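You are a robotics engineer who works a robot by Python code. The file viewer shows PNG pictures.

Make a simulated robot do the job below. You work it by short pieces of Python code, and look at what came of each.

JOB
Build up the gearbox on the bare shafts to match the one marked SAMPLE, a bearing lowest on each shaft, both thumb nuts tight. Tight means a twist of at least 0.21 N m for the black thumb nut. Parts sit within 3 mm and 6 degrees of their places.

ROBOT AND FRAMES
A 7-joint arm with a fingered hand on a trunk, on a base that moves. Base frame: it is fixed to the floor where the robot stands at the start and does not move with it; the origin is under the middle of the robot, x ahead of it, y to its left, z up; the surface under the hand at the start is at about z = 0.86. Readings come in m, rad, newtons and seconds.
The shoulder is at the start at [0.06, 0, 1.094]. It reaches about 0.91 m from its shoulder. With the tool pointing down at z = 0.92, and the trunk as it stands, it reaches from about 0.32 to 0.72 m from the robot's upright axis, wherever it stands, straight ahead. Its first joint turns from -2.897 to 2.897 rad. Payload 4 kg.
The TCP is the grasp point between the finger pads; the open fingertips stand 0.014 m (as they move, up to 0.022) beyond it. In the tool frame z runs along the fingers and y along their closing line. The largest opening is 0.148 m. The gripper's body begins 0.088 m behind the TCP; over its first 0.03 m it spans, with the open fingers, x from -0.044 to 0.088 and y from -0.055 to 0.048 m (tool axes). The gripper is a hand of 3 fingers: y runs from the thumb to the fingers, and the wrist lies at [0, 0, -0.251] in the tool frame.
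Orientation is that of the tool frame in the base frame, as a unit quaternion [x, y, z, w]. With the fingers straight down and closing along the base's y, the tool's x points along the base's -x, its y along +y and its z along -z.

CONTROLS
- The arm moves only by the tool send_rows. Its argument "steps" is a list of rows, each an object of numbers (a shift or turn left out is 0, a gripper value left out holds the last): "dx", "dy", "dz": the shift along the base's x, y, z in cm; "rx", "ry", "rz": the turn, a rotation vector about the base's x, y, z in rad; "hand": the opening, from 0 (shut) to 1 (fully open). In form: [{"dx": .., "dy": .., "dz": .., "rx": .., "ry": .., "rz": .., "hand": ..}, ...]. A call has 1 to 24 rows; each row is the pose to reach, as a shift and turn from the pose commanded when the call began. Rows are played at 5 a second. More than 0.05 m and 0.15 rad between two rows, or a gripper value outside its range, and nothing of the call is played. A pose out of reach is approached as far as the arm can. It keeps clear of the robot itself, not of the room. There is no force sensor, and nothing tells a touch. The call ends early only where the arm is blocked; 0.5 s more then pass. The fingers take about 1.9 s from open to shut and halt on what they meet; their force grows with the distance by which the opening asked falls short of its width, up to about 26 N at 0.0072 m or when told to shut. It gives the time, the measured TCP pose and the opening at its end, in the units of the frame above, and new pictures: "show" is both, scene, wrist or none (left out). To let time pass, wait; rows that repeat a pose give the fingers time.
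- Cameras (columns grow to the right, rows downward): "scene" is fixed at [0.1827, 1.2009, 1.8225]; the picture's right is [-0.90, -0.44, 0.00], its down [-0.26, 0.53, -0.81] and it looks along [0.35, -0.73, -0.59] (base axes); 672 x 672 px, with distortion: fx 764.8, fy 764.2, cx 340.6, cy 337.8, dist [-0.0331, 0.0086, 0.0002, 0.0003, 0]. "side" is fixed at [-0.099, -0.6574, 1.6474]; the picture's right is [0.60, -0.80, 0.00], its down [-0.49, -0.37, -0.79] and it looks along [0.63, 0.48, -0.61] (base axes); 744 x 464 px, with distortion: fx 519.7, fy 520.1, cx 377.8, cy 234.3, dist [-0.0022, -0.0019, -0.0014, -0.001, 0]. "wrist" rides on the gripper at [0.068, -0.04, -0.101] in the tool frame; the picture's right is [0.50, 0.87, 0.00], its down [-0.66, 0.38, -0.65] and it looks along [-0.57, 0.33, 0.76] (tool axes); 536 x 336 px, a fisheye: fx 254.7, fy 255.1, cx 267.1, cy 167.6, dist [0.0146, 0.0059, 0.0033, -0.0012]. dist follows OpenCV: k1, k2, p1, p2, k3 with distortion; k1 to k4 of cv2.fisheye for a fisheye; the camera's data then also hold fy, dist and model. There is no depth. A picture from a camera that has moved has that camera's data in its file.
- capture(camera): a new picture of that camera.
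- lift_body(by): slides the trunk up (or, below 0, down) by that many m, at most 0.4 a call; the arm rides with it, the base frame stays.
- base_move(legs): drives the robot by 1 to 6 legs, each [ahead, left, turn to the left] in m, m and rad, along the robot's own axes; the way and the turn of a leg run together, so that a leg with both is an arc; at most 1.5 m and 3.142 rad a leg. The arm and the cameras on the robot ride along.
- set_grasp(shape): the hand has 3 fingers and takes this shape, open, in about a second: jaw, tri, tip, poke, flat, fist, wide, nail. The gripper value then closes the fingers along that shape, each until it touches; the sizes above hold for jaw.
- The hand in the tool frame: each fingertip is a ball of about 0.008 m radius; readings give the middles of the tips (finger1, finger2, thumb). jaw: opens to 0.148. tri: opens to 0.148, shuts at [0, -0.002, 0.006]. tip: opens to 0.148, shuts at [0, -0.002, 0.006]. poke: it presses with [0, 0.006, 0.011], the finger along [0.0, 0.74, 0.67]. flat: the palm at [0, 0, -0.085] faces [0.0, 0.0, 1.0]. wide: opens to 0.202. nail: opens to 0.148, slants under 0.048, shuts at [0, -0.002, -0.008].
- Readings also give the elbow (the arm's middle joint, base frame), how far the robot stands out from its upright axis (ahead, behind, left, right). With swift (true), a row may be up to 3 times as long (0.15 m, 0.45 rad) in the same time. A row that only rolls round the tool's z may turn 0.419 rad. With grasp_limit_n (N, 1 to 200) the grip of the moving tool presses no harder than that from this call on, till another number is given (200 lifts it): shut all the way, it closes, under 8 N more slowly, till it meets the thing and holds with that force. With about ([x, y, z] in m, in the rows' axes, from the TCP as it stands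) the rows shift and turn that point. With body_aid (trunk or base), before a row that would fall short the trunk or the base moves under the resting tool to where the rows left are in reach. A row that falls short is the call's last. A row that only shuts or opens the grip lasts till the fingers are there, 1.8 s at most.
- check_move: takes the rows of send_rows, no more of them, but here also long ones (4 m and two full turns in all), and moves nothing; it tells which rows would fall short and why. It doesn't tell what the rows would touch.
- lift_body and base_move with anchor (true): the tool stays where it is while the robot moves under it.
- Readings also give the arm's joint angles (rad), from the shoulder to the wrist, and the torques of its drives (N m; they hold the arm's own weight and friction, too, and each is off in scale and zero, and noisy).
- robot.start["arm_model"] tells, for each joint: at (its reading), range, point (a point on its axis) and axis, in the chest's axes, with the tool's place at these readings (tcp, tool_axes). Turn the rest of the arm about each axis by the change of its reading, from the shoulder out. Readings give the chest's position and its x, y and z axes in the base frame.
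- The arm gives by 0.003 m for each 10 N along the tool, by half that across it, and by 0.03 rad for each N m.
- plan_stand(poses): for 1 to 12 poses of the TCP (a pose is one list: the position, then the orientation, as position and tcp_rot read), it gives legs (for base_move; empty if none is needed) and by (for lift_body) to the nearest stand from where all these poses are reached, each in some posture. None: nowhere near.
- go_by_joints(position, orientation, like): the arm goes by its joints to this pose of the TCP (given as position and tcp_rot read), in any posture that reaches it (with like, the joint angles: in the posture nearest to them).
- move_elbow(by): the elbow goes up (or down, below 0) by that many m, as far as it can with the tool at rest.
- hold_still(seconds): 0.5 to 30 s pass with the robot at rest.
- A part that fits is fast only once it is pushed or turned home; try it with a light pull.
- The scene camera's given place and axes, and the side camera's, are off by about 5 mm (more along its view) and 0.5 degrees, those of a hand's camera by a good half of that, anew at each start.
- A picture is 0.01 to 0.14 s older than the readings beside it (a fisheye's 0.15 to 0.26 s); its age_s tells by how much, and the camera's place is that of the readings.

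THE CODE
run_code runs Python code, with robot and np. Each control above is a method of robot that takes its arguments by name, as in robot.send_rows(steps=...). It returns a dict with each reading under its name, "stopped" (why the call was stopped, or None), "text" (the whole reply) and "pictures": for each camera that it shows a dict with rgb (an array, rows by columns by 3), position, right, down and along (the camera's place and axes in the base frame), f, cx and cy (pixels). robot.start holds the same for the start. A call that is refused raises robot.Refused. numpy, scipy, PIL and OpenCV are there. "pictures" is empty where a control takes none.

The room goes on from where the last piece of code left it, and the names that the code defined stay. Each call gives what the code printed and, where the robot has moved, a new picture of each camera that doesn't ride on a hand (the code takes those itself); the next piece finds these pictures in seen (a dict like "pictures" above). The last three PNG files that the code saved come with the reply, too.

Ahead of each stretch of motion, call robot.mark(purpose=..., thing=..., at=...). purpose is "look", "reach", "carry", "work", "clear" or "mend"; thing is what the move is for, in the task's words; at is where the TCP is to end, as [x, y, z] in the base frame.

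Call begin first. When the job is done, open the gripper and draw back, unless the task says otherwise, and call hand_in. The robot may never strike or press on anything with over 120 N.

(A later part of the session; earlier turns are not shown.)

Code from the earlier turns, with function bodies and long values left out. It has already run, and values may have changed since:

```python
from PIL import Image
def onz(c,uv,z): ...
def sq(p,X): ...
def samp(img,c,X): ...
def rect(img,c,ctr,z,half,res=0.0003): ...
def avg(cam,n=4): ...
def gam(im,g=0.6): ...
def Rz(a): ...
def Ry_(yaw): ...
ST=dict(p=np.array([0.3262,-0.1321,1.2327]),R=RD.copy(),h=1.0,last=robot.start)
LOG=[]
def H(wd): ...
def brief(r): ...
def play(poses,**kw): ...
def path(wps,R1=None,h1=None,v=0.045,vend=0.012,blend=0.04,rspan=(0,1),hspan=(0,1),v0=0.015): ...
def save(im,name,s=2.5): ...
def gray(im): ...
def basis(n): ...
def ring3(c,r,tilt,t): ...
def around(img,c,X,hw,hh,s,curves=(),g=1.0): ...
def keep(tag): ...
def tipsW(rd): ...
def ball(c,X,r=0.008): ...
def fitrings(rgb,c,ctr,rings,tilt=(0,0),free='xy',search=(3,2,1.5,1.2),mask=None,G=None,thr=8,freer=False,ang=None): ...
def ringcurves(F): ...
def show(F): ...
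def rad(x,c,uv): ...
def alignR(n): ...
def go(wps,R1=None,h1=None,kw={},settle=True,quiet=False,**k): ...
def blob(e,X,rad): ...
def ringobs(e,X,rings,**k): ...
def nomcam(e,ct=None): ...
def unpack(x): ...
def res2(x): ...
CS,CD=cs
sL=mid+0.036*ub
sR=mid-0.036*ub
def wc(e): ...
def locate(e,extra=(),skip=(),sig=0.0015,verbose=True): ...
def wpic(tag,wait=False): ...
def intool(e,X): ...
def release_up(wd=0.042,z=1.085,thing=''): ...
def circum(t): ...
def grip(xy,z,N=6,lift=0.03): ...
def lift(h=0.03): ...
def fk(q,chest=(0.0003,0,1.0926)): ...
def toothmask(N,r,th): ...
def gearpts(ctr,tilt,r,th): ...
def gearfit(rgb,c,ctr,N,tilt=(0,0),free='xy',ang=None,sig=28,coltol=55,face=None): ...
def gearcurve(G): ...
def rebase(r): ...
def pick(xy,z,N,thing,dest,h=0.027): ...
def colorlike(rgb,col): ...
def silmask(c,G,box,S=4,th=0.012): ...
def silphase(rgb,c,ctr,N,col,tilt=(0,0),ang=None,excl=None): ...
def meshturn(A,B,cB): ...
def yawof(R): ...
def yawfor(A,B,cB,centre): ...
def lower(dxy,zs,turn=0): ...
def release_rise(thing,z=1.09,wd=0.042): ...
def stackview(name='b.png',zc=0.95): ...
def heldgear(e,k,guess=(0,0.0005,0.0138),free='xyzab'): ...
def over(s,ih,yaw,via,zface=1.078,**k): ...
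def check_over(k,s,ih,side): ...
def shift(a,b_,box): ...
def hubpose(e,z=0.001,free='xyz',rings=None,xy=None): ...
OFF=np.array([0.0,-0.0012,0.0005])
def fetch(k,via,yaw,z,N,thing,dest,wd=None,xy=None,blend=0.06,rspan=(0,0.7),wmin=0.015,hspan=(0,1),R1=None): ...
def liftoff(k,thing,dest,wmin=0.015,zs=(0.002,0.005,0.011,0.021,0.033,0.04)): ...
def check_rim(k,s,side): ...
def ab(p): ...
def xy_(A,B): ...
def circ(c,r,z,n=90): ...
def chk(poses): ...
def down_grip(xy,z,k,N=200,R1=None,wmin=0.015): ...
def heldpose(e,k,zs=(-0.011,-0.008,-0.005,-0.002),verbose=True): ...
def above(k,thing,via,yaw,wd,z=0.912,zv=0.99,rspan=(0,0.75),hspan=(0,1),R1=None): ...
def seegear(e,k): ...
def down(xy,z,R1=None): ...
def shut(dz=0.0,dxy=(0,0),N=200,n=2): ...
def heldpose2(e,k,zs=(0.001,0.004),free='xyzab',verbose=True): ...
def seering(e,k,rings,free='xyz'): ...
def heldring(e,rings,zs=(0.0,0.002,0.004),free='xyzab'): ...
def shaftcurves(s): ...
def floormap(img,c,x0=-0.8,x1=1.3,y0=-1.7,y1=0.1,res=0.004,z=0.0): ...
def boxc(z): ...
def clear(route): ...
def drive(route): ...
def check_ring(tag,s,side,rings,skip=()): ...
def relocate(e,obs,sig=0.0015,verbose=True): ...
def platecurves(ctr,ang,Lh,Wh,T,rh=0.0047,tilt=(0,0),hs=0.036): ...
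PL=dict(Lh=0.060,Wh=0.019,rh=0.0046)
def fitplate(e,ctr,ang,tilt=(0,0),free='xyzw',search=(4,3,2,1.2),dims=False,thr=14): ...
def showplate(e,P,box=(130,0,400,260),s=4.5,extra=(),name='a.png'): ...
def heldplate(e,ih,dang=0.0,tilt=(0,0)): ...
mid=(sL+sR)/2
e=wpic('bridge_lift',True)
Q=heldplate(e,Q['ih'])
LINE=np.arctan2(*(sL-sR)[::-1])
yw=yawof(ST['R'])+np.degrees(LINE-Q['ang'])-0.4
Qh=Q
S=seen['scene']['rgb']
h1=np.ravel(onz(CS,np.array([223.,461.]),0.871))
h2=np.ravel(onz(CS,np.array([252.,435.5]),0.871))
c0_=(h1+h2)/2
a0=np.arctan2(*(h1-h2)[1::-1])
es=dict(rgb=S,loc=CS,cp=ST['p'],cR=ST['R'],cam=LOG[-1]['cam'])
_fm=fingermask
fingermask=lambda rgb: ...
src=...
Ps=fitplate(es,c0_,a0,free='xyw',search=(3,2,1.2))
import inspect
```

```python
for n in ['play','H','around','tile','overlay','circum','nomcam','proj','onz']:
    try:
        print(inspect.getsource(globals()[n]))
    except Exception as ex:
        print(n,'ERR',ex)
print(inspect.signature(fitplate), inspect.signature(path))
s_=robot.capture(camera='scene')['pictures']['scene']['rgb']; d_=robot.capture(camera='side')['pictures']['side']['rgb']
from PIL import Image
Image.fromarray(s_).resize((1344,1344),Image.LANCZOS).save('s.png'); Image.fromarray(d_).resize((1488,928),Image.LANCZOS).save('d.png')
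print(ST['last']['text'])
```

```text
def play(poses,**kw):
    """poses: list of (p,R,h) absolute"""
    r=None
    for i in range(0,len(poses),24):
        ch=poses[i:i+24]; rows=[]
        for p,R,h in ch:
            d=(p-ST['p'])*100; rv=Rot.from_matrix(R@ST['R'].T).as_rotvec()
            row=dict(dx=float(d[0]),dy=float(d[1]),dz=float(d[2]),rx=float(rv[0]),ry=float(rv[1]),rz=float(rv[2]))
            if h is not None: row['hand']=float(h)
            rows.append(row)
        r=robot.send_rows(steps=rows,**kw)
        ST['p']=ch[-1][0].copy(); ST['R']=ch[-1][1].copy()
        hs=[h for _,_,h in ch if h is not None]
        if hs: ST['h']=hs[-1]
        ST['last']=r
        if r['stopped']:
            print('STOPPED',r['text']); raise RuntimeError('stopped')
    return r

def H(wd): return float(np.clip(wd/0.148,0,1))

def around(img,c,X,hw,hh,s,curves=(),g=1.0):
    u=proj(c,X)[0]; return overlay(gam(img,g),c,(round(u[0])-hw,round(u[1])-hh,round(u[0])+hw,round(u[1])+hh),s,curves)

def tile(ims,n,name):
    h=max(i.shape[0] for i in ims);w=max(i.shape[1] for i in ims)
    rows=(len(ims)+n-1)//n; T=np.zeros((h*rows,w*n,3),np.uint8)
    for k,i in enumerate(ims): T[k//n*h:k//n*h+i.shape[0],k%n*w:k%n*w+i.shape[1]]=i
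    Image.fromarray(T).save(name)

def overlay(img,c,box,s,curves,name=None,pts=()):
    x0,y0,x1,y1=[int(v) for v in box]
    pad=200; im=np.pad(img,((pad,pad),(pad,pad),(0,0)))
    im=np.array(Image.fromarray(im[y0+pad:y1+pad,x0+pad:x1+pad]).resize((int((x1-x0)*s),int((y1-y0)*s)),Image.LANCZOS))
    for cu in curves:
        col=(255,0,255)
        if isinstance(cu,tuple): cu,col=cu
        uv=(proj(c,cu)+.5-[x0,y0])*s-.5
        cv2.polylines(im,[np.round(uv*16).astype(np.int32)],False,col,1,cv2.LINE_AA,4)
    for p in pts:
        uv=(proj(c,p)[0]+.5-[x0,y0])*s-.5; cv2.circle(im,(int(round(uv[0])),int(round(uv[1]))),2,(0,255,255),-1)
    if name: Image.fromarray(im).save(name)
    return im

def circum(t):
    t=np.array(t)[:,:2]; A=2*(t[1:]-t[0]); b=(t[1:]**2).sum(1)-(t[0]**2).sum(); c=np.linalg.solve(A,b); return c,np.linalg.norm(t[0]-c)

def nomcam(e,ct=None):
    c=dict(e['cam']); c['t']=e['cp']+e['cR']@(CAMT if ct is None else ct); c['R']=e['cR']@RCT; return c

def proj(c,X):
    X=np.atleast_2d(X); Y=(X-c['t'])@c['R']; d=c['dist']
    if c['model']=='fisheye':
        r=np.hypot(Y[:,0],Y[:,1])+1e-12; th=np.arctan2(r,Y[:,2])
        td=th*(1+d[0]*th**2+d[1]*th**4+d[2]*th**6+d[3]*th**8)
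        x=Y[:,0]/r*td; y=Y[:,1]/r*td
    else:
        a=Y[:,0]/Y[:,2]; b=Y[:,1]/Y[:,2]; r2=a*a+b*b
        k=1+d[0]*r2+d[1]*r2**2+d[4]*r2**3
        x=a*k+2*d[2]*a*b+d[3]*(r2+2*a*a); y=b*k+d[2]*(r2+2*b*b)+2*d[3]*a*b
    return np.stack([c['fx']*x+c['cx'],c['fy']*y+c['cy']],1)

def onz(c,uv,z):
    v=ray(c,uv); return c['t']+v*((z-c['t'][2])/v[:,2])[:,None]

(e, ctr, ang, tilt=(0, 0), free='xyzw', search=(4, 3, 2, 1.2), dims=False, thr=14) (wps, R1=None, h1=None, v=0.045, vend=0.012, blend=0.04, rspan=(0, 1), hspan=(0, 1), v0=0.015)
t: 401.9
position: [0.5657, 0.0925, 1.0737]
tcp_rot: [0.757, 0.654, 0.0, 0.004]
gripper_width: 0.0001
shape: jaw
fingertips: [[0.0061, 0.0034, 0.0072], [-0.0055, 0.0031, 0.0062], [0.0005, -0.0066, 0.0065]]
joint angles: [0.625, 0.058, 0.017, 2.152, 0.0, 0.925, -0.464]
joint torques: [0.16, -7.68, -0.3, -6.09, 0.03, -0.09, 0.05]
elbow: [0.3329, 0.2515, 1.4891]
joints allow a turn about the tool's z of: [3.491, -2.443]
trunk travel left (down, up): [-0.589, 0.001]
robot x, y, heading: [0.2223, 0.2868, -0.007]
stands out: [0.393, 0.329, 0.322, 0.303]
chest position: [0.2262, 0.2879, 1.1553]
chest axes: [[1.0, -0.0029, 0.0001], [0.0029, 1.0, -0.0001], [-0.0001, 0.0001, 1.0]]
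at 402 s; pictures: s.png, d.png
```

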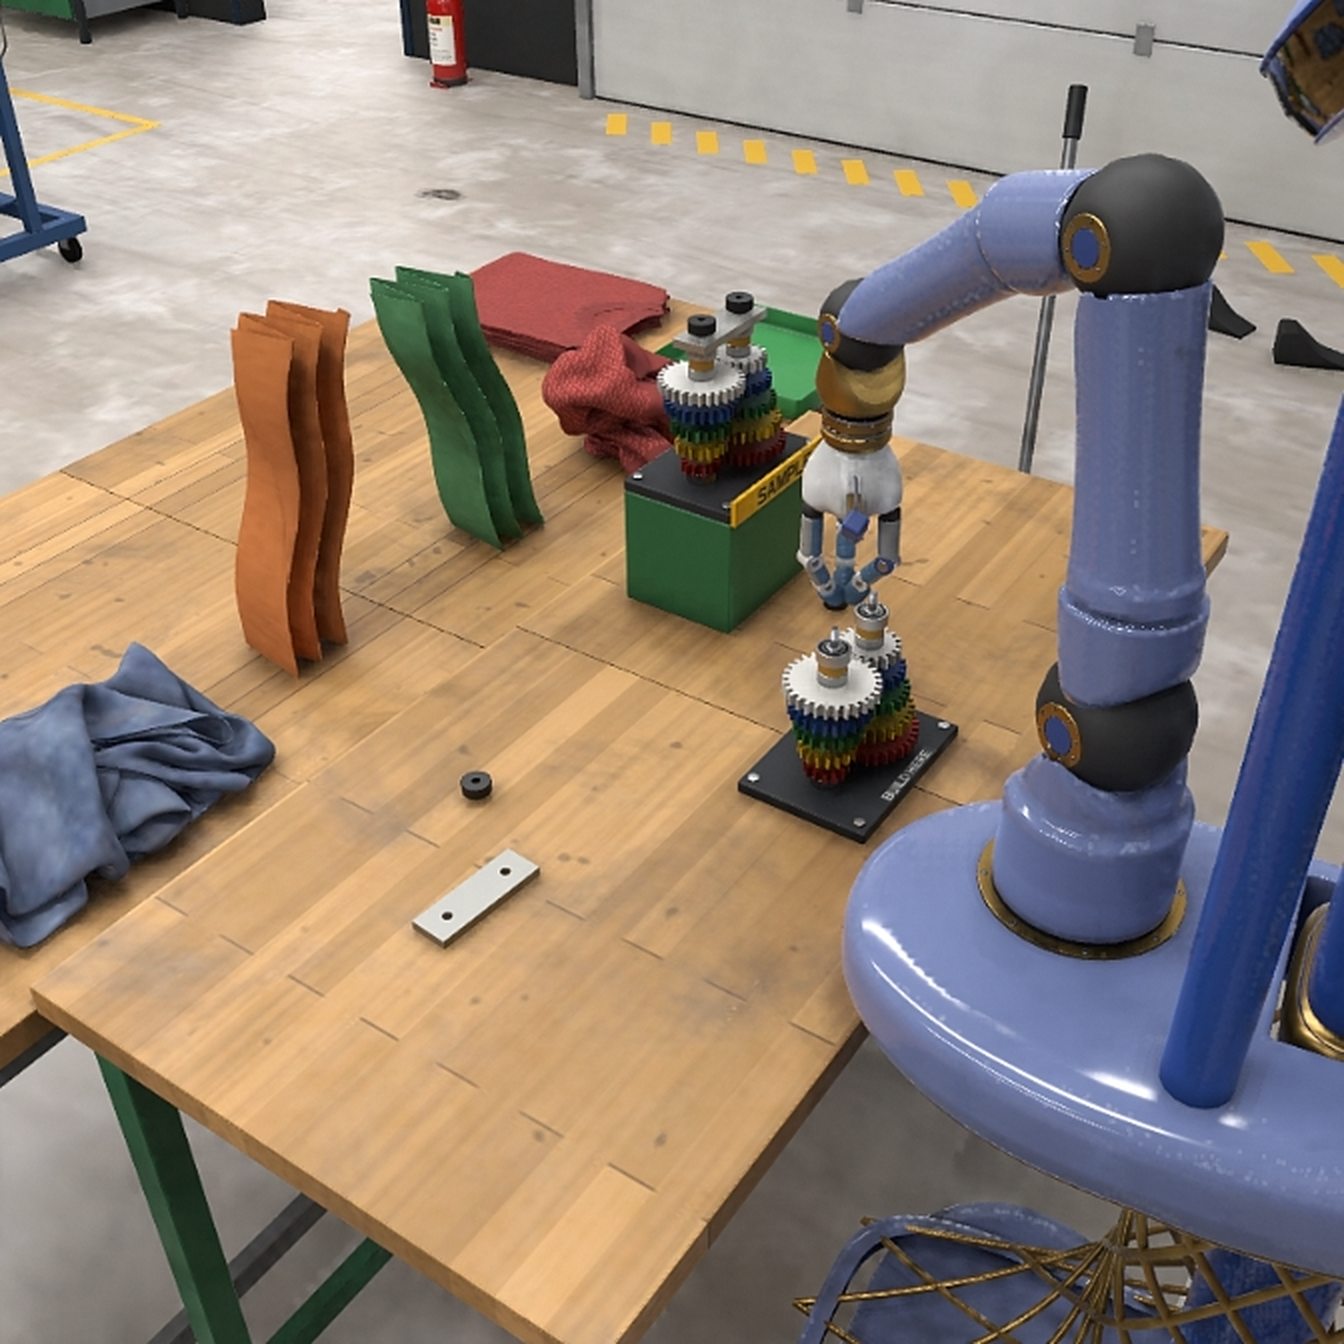

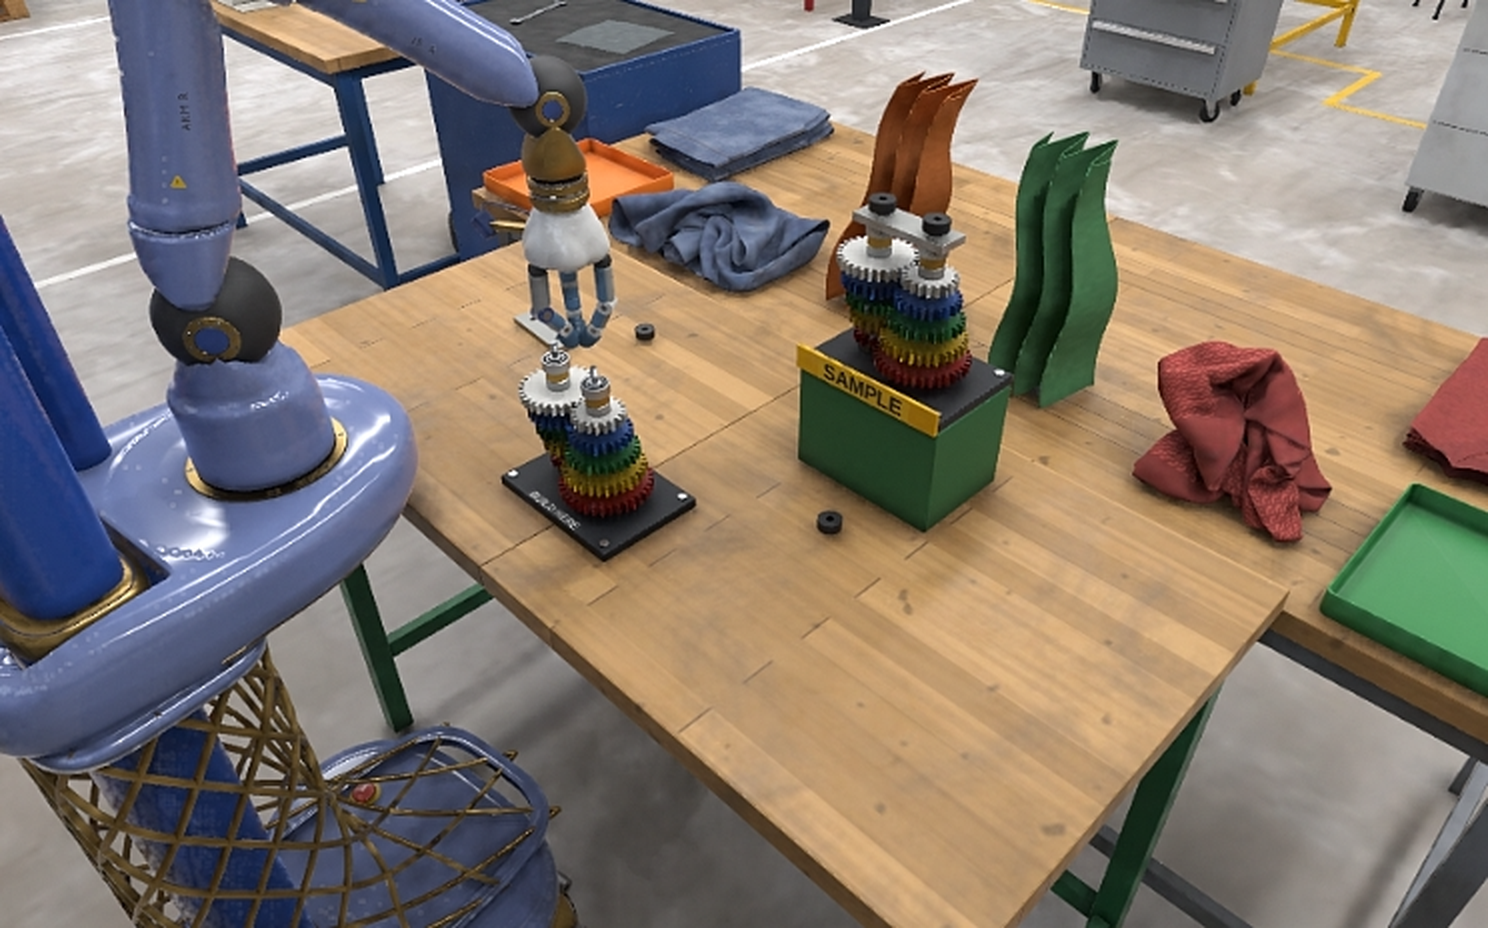

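```python
yaw=np.degrees(Ps['ang'])-90; R1=Ry_(yaw); YC=0.022
xy=(Ps['c']-R1@np.array([0,YC,0])-OFF)[:2]; print(yaw,xy)
robot.mark(purpose='mend',thing='bridge plate',at=[float(xy[0]),float(xy[1]),0.873])
go([[0.60,0.13,1.10],[xy[0],xy[1],1.0],[xy[0],xy[1],0.912]],R1,H(0.094),blend=0.07,rspan=(0.08,0.85),hspan=(0.15,1),v0=0.015,vend=0.012,settle=True)
e=wpic('bridge_above2',True)
Q=fitplate(e,Ps['c'],Ps['ang'],free='xyw',search=(8,5,3,2)); print(Q)
Q2=fitplate(e,Q['c'],Q['ang'],free='xyzwab',search=(3,2,1.5,1.2)); print(Q2)
showplate(e,Q2,box=(130,0,536,336),s=3.2)
print(intool(e,Q['c']),intool(e,Q2['c']),np.degrees(Q['ang'])-90-yaw)
```

```text
-12.920742923764493 [0.7747 0.3799]
t 405.7 pos [0.7752, 0.3812, 0.9134] err mm [0.5 1.3 1.4] rot err [ 0.006 -0.003  0.009] w 0.0935 stopped None
   tips [[0.0466, 0.0266, 0.0059], [-0.0473, 0.0264, 0.0065], [0.0002, -0.0548, 0.0063]] q [0.106, 0.775, 0.412, 1.679, -0.407, 0.77, -0.862] tq [-0.21, -16.23, 2.32, -5.3, -0.03, -0.02, 0.03] chest [0.2265, 0.2879, 1.1554]
plate [0.779  0.4014 0.871 ] ang 76.7 tilt [0. 0.] dims [59.8  19.8   4.78] med 0.31 220 in hand [ 0.6 21.9 41. ]
{'c': array([0.779 , 0.4014, 0.871 ]), 'ang': np.float64(1.338650693523123), 'tilt': array([0., 0.]), 'dims': array([0.0598, 0.0198, 0.0048]), 'med': 0.3073373127926601, 'n': 220, 'ih': array([0.0006, 0.0219, 0.041 ])}
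plate [0.7795 0.4014 0.8699] ang 76.53 tilt [0.01  0.006] dims [59.8  19.8   4.78] med 0.1 220 in hand [ 0.1 22.1 42.1]
{'c': array([0.7795, 0.4014, 0.8699]), 'ang': np.float64(1.335751025159312), 'tilt': array([0.0095, 0.0055]), 'dims': array([0.0598, 0.0198, 0.0048]), 'med': 0.10187031538921648, 'n': 220, 'ih': array([0.0001, 0.0221, 0.0421])}
[0.0006 0.0219 0.041 ] [0.0001 0.0221 0.0421] -0.38022209509991
at 406 s; pictures: scene, side, a.png
```

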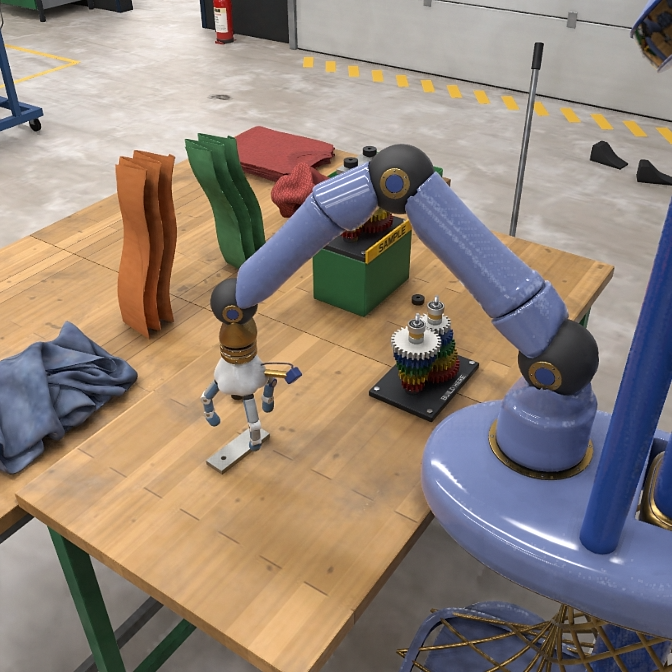

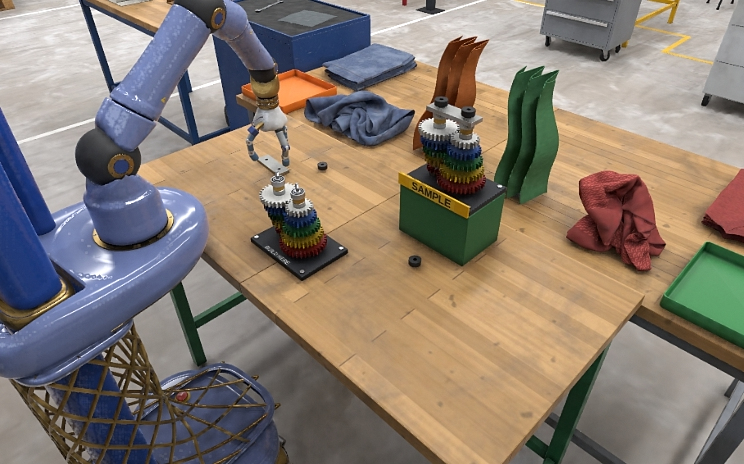

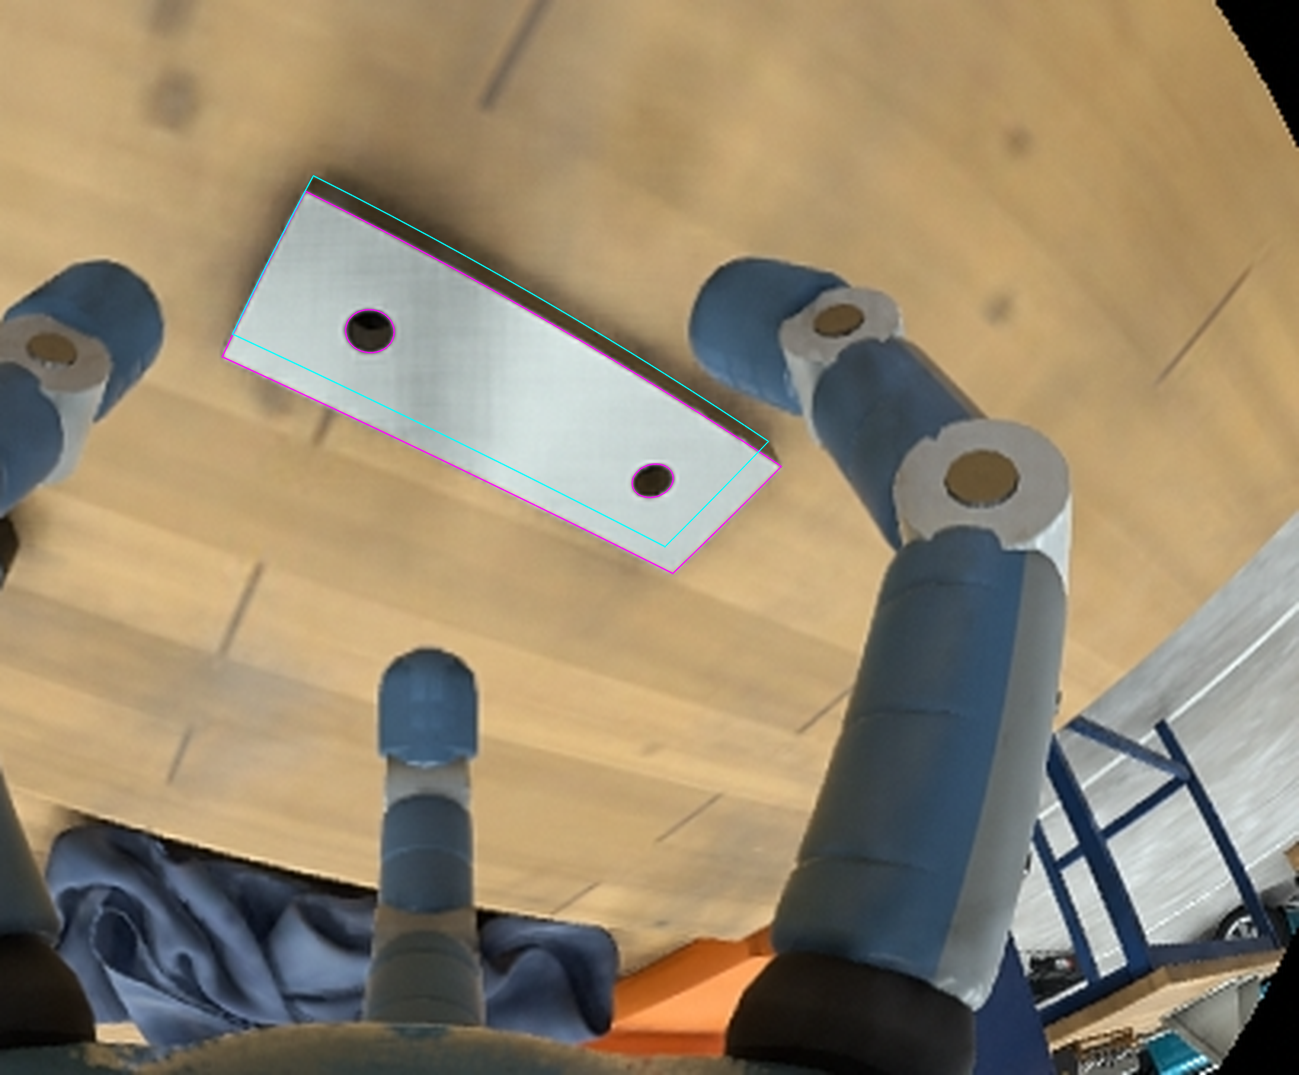

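```python
r=down(ST['p'][:2],0.8723)
e1=wpic('bridge_down2')
r=shut(N=17,n=3)
e2=wpic('bridge_shut2')
Q=heldplate(e2,[0,0.034,0.003],dang=-np.pi/2); print(Q['ih'],np.degrees(Q['ang'])-90-yawof(ST['R']))
showplate(e2,Q,box=(130,0,536,336),s=3.2)
```

```text
t 407.5 pos [0.7756, 0.3819, 0.8755] err mm [0.9 2.  3.2] rot err [ 0.008 -0.003  0.009] w 0.0939 stopped None
   tips [[0.0466, 0.0266, 0.0059], [-0.0473, 0.0264, 0.0065], [0.0002, -0.0548, 0.0063]] q [0.084, 0.852, 0.379, 1.672, -0.436, 0.696, -0.843] tq [-0.09, -15.39, 2.12, -3.86, -0.02, -0.08, 0.04] chest [0.2262, 0.2878, 1.1554]
t 409.0 pos [0.7757, 0.3823, 0.8755] err mm [1.  2.4 3.2] rot err [ 0.009 -0.005  0.009] w 0.0712 stopped None
   tips [[0.038, 0.0218, 0.0063], [-0.0363, 0.0215, 0.0056], [-0.0004, -0.0448, 0.0061]] q [0.082, 0.85, 0.379, 1.674, -0.436, 0.695, -0.841] tq [0.18, -15.3, 1.39, -3.92, -0.17, 0.14, 0.06] chest [0.2262, 0.2879, 1.1554]
plate [0.7819 0.4133 0.8693] ang 76.86 tilt [0. 0.] dims [59.8  19.8   4.78] med 0.21 115 in hand [ 0.5 34.2  3. ]
plate [0.7848 0.4309 0.8657] ang 77.9 tilt [-2.052  0.504] dims [59.8  19.8   4.78] med 0.09 104 in hand [ 1.6 52.   6.6]
[0.0016 0.052  0.0066] 0.8192373260117716
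at 409 s; pictures: scene, side, a.png
```

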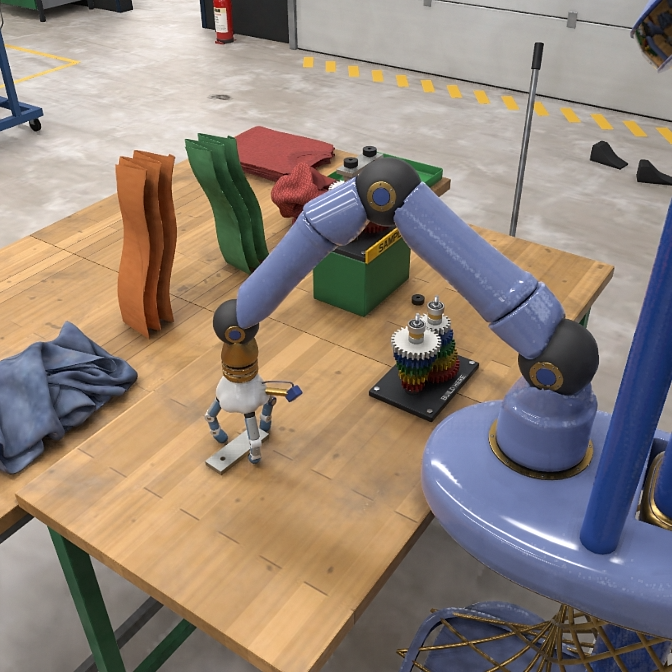

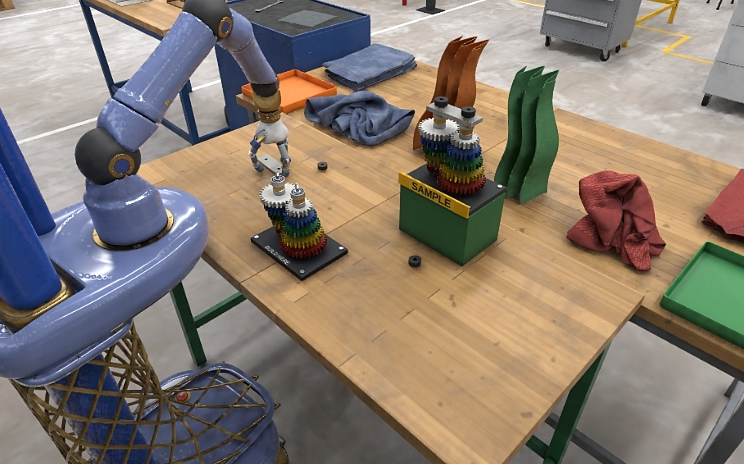

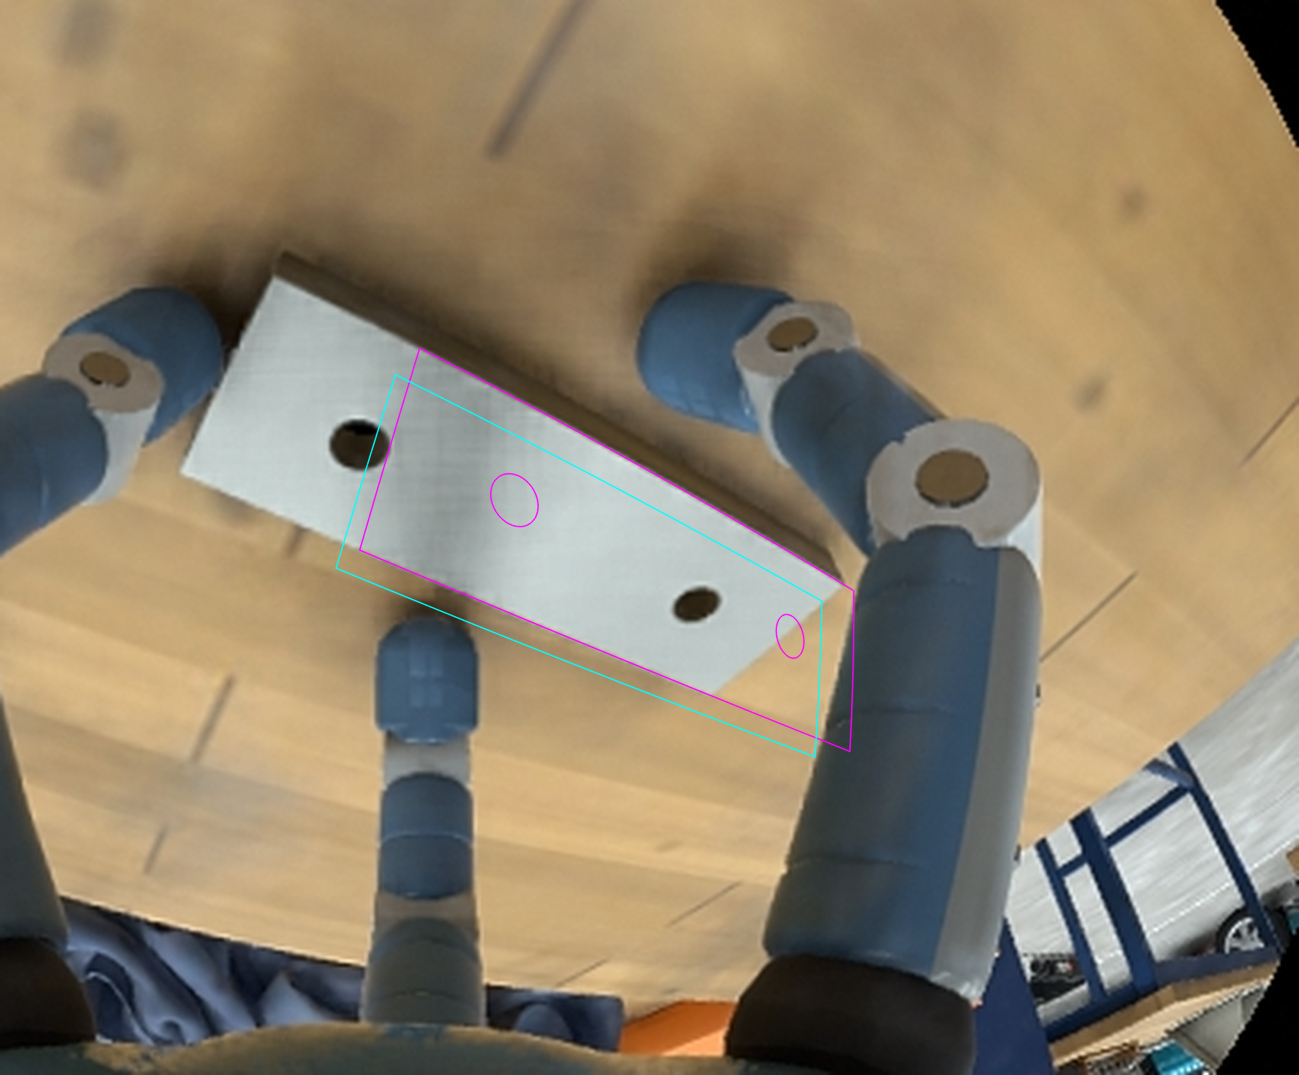

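```python
e3=wpic('bridge_shut2b',True); brief(ST['last'])
Q=heldplate(e3,[0,0.022,0.003],dang=-np.pi/2); print(Q['ih'],np.degrees(Q['ang'])-90-yawof(ST['R']))
showplate(e3,Q,box=(130,0,536,336),s=3.2)
Q1=heldplate(e1,[0,0.022,0.003],dang=-np.pi/2); print(Q1['ih'])
```

```text
t 409.5 pos [0.7757, 0.3824, 0.8756] err mm [1.  2.5 3.3] rot err [ 0.009 -0.005  0.009] w 0.0659 stopped None
   tips [[0.0333, 0.0197, 0.0059], [-0.032, 0.0176, 0.006], [-0.0004, -0.0448, 0.0061]] q [0.082, 0.85, 0.379, 1.674, -0.436, 0.693, -0.841] tq [0.16, -15.13, 1.53, -4.12, -0.16, 0.21, 0.04] chest [0.2262, 0.2879, 1.1554]
plate [0.7793 0.4027 0.8693] ang 76.85 tilt [0. 0.] dims [59.8  19.8   4.78] med 0.21 218 in hand [ 0.7 23.3  3. ]
plate [0.7795 0.4027 0.8688] ang 76.55 tilt [0.009 0.009] dims [59.8  19.8   4.78] med 0.1 218 in hand [ 0.4 23.4  3.5]
[0.0004 0.0234 0.0035] -0.5330110138759228
plate [0.779  0.4012 0.8693] ang 76.84 tilt [0. 0.] dims [59.8  19.8   4.78] med 0.2 220 in hand [ 0.6 21.7  3. ]
plate [0.7792 0.4012 0.8689] ang 76.54 tilt [0.006 0.008] dims [59.8  19.8   4.78] med 0.1 220 in hand [ 0.4 21.8  3.4]
[0.0004 0.0218 0.0034]
at 410 s; pictures: scene, side, a.png
```

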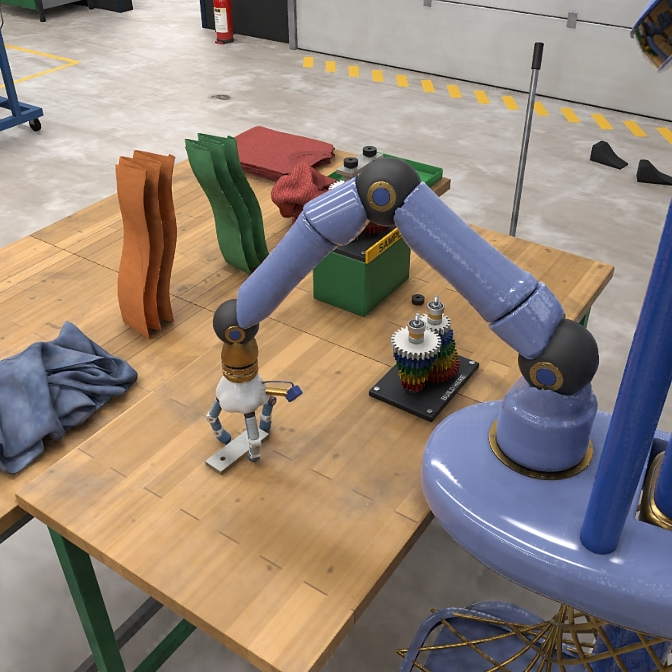

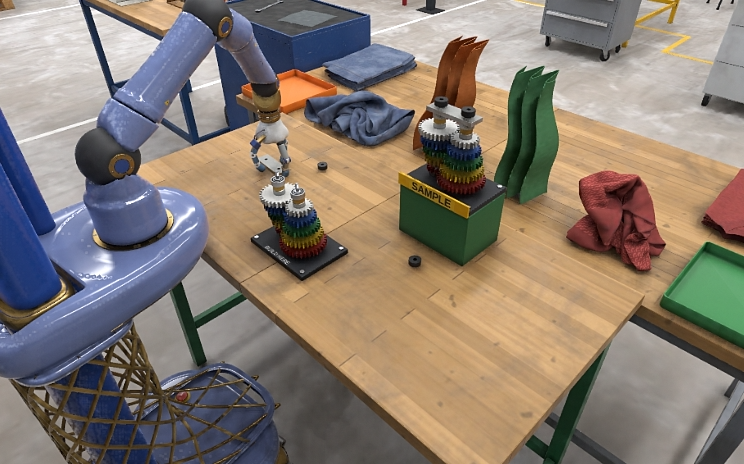

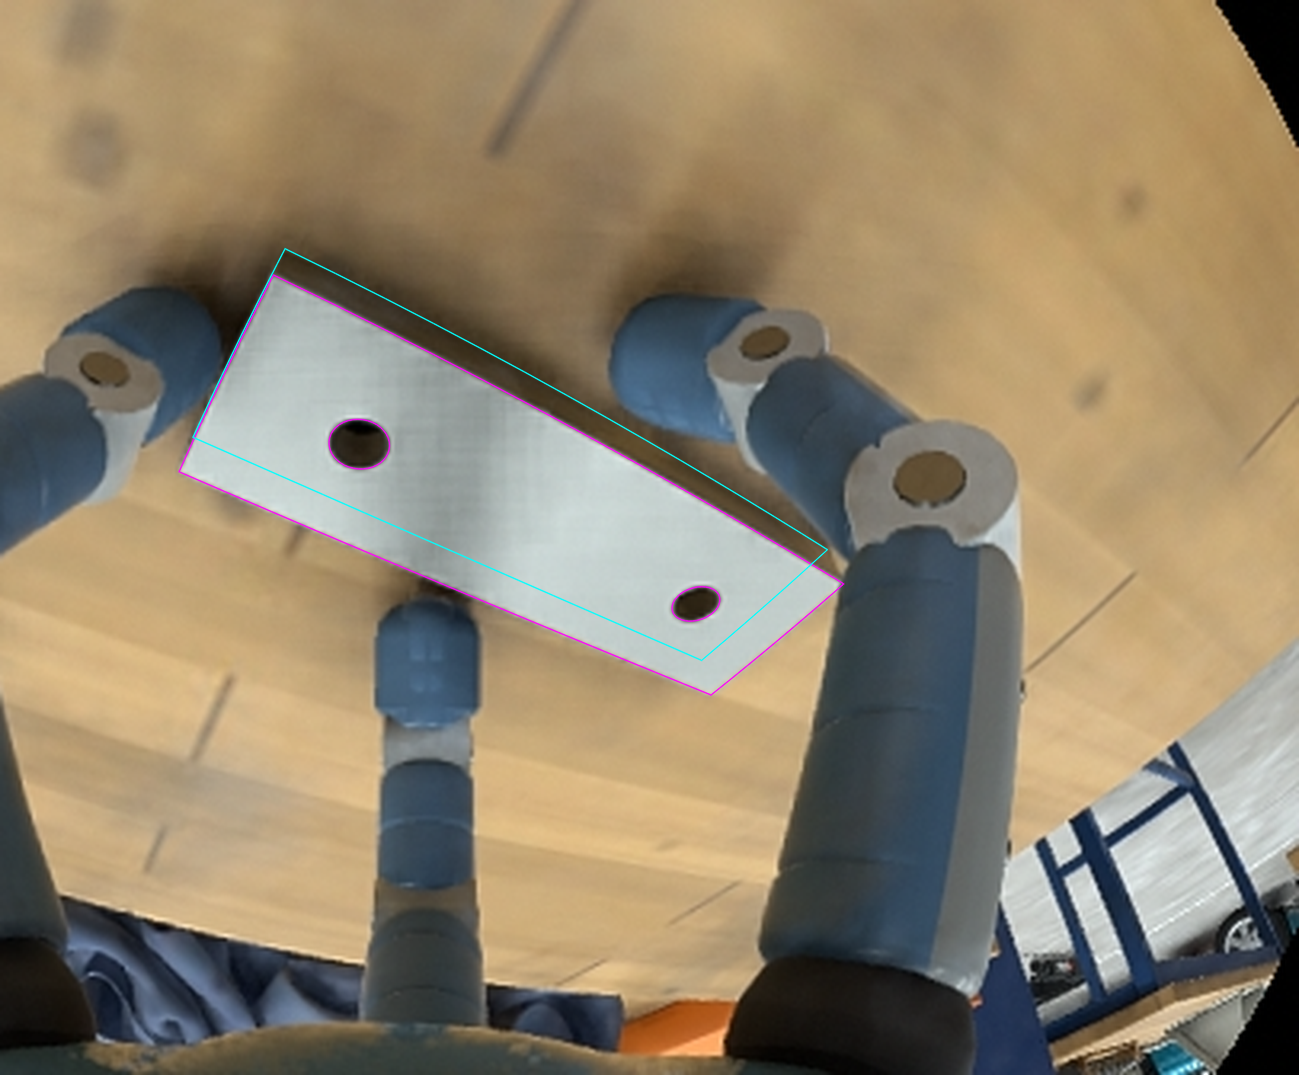

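```python
ST['last']=robot.hold_still(seconds=1.5); brief(ST['last'])
e3=wpic('bridge_shut2c')
Q=heldplate(e3,[0,0.023,0.003],dang=-np.pi/2); print(Q['ih'],np.degrees(Q['ang'])-90-yawof(ST['R']))
showplate(e3,Q,box=(130,0,536,336),s=3.2)
```

```text
t 411.0 pos [0.7755, 0.381, 0.8739] err mm [0.8 1.1 1.6] rot err [ 0.008 -0.005  0.009] w 0.0531 stopped None
   tips [[0.0266, 0.0129, 0.0048], [-0.0222, 0.0111, 0.0055], [-0.0004, -0.038, 0.0053]] q [0.08, 0.852, 0.377, 1.674, -0.438, 0.695, -0.84] tq [-0.15, -16.79, 2.54, -4.68, 0.02, -0.05, 0.01] chest [0.2263, 0.2878, 1.1554]
plate [0.7796 0.4069 0.8693] ang 76.91 tilt [0. 0.] dims [59.8  19.8   4.78] med 0.19 164 in hand [ 1.3 27.5  3. ]
plate [0.7791 0.4068 0.87  ] ang 76.47 tilt [0.011 0.009] dims [59.8  19.8   4.78] med 0.11 163 in hand [ 1.7 27.3  2.3]
[0.0017 0.0273 0.0023] -0.6052091371992692
at 411 s; pictures: scene, side, a.png
```

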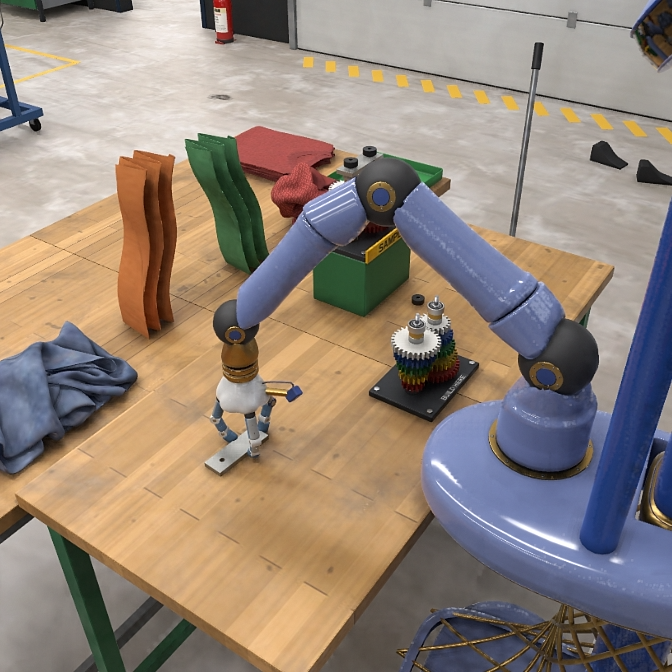

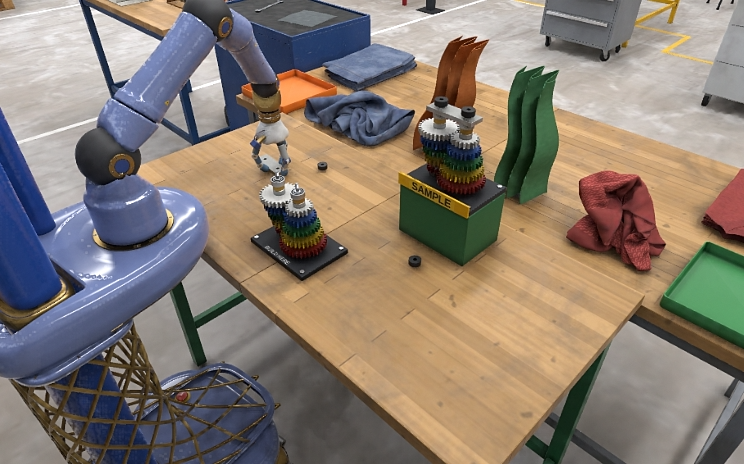

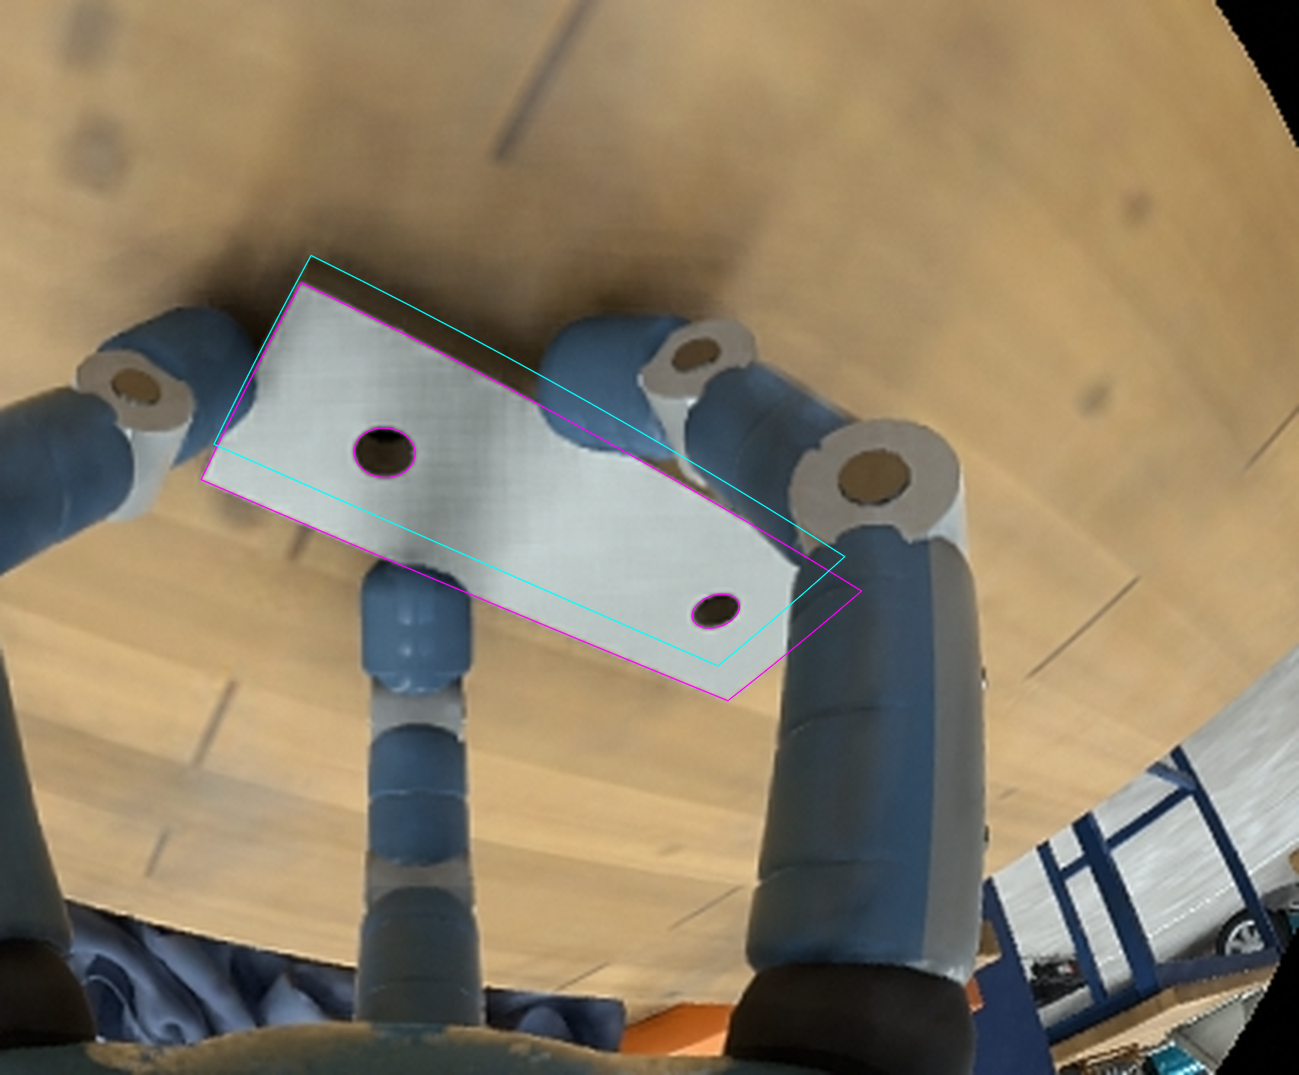

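```python
Rs=Ry_(LINE-90)
dest=np.r_[mid[:2],1.044]-Rs@np.array([0.0017,0.0273,0])
e4=liftoff('bridge','bridge plate',dest,wmin=0.04,zs=(0.002,0.005,0.010,0.016,0.021,0.024))
e4=wpic('bridge_lift2',True); brief(ST['last'])
Q=heldplate(e4,[0.0017,0.0273,0.0025],dang=-np.pi/2); print(Q['ih'],np.degrees(Q['ang'])-90-yawof(ST['R']))
showplate(e4,Q,box=(130,0,536,336),s=3.2)
```

```text
t 412.6 pos [0.7753, 0.3803, 0.8982] err mm [0.6 0.4 1.9] rot err [ 0.008 -0.005  0.009] w 0.0525 stopped None
   tips [[0.0267, 0.0148, 0.006], [-0.0236, 0.0122, 0.0053], [-0.0004, -0.0364, 0.0052]] q [0.094, 0.801, 0.396, 1.681, -0.419, 0.738, -0.853] tq [-0.28, -16.53, 2.22, -5.48, 0.02, 0.03, 0.02] chest [0.2264, 0.2879, 1.1554]
circum (array([ 0.0025, -0.0052]), np.float64(0.03136478033902843))
t 413.1 pos [0.7755, 0.3804, 0.8978] err mm [0.8 0.5 1.5] rot err [ 0.003 -0.006  0.009] w 0.0528 stopped None
   tips [[0.0271, 0.0148, 0.0047], [-0.0236, 0.0122, 0.0053], [-0.0005, -0.0367, 0.0039]] q [0.094, 0.803, 0.396, 1.679, -0.419, 0.738, -0.853] tq [-0.27, -16.71, 2.21, -5.46, -0.04, -0.01, 0.05] chest [0.2265, 0.2879, 1.1554]
plate [0.779  0.409  0.8938] ang 78.17 tilt [0. 0.] dims [59.8  19.8   4.78] med 0.2 142 in hand [ 2.4 29.4  2.5]
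plate [0.7797 0.4087 0.893 ] ang 76.29 tilt [0.018 0.037] dims [59.8  19.8   4.78] med 0.1 158 in hand [ 1.5 29.2  3.3]
[0.0015 0.0292 0.0033] -0.7865133115377763
at 413 s; pictures: scene, side, a.png
```

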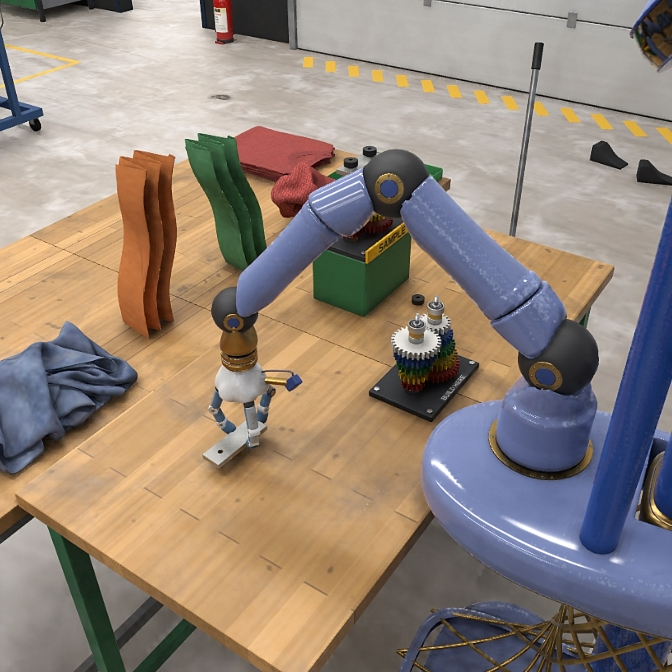

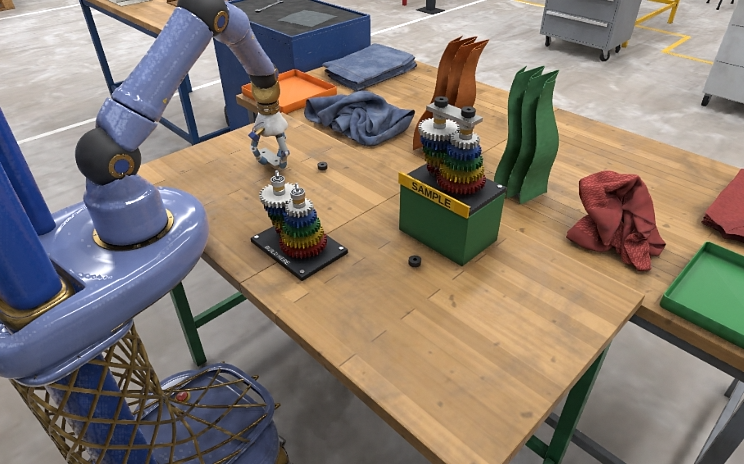

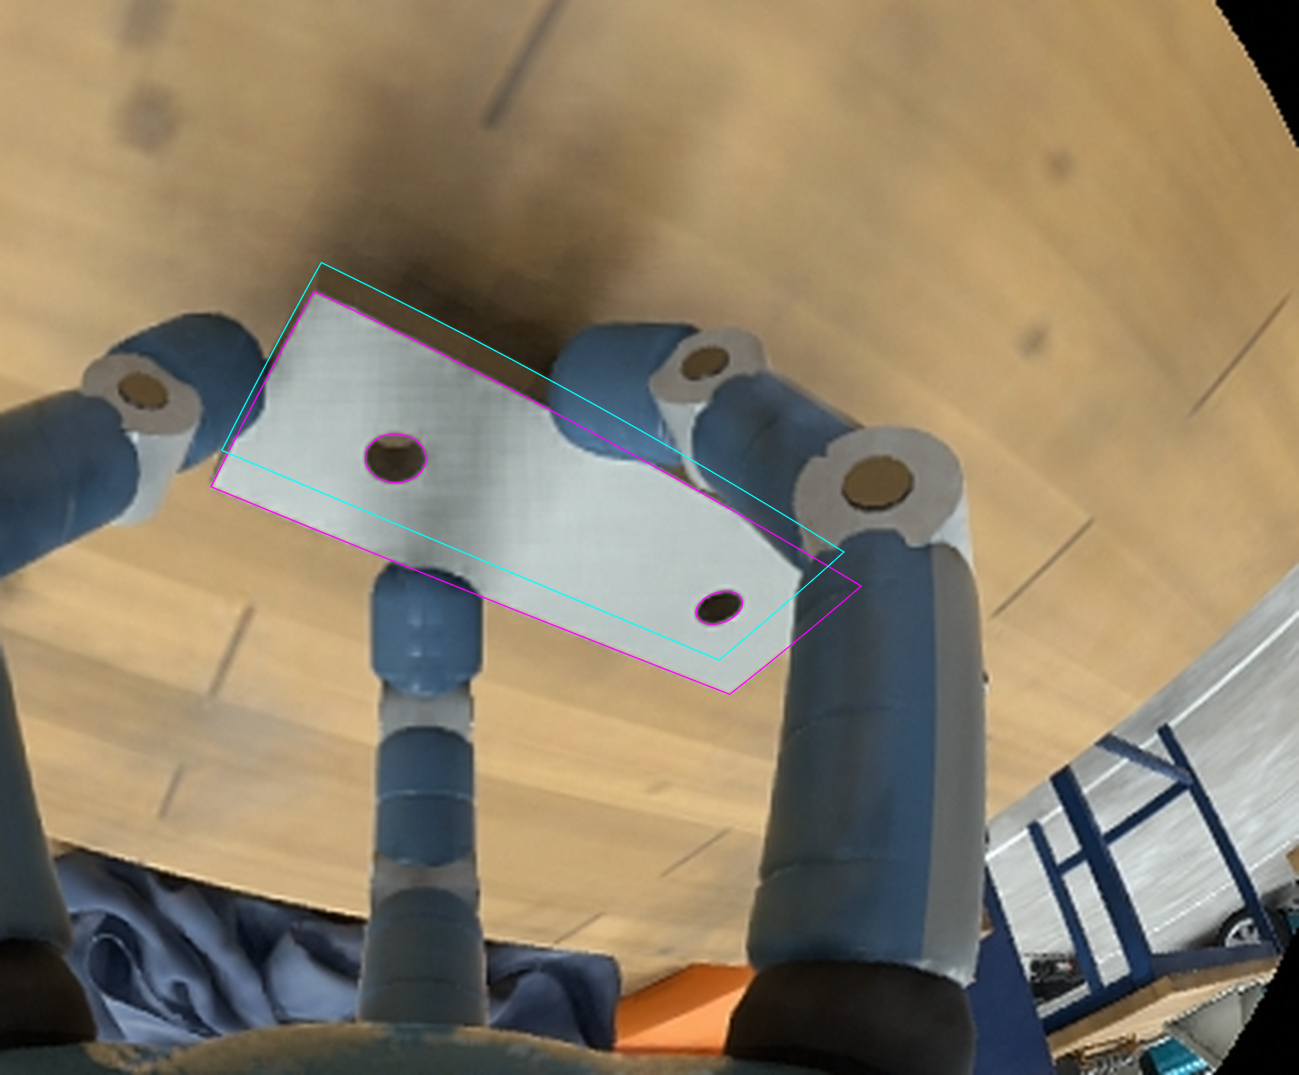

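```python
def platecheck(tag,ih):
    e=wpic(tag)
    Q=heldplate(e,ih,dang=-np.pi/2,tilt=(0.015,0.035)); print('ih',Q['ih'],'dyaw',round(np.degrees(Q['ang'])-90-yawof(ST['R']),2),'tilt',Q['tilt'])
    return e,Q
go([[0.728,0.235,0.900]],Ry_(-10.5),v=0.015,v0=0.005,vend=0.006,settle=False)
e5,Q=platecheck('bridge_c1',[0.0015,0.0295,0.0035])
showplate(e5,Q,box=(130,0,536,336),s=3.2)
```

```text
t 415.9 pos [0.7274, 0.2353, 0.9029] err mm [-0.6  0.3  2.9] rot err [ 0.002 -0.     0.003] w 0.0519 stopped None
   tips [[0.0266, 0.0154, 0.0057], [-0.0229, 0.0141, 0.0052], [-0.0004, -0.0359, 0.0043]] q [0.436, 0.689, 0.408, 1.901, -0.433, 0.639, -1.154] tq [-0.79, -15.21, 1.78, -5.28, -0.05, 0.08, 0.1] chest [0.2264, 0.2877, 1.1554]
plate [0.7321 0.2648 0.8965] ang 78.54 tilt [0.015 0.035] dims [59.8  19.8   4.78] med 0.12 156 in hand [ 1.4 30.   3.5]
plate [0.7321 0.2648 0.8965] ang 78.47 tilt [0.018 0.035] dims [59.8  19.8   4.78] med 0.11 156 in hand [ 1.4 30.   3.5]
ih [0.0014 0.03   0.0035] dyaw -1.03 tilt [0.0182 0.0354]
at 416 s; pictures: scene, side, a.png
```

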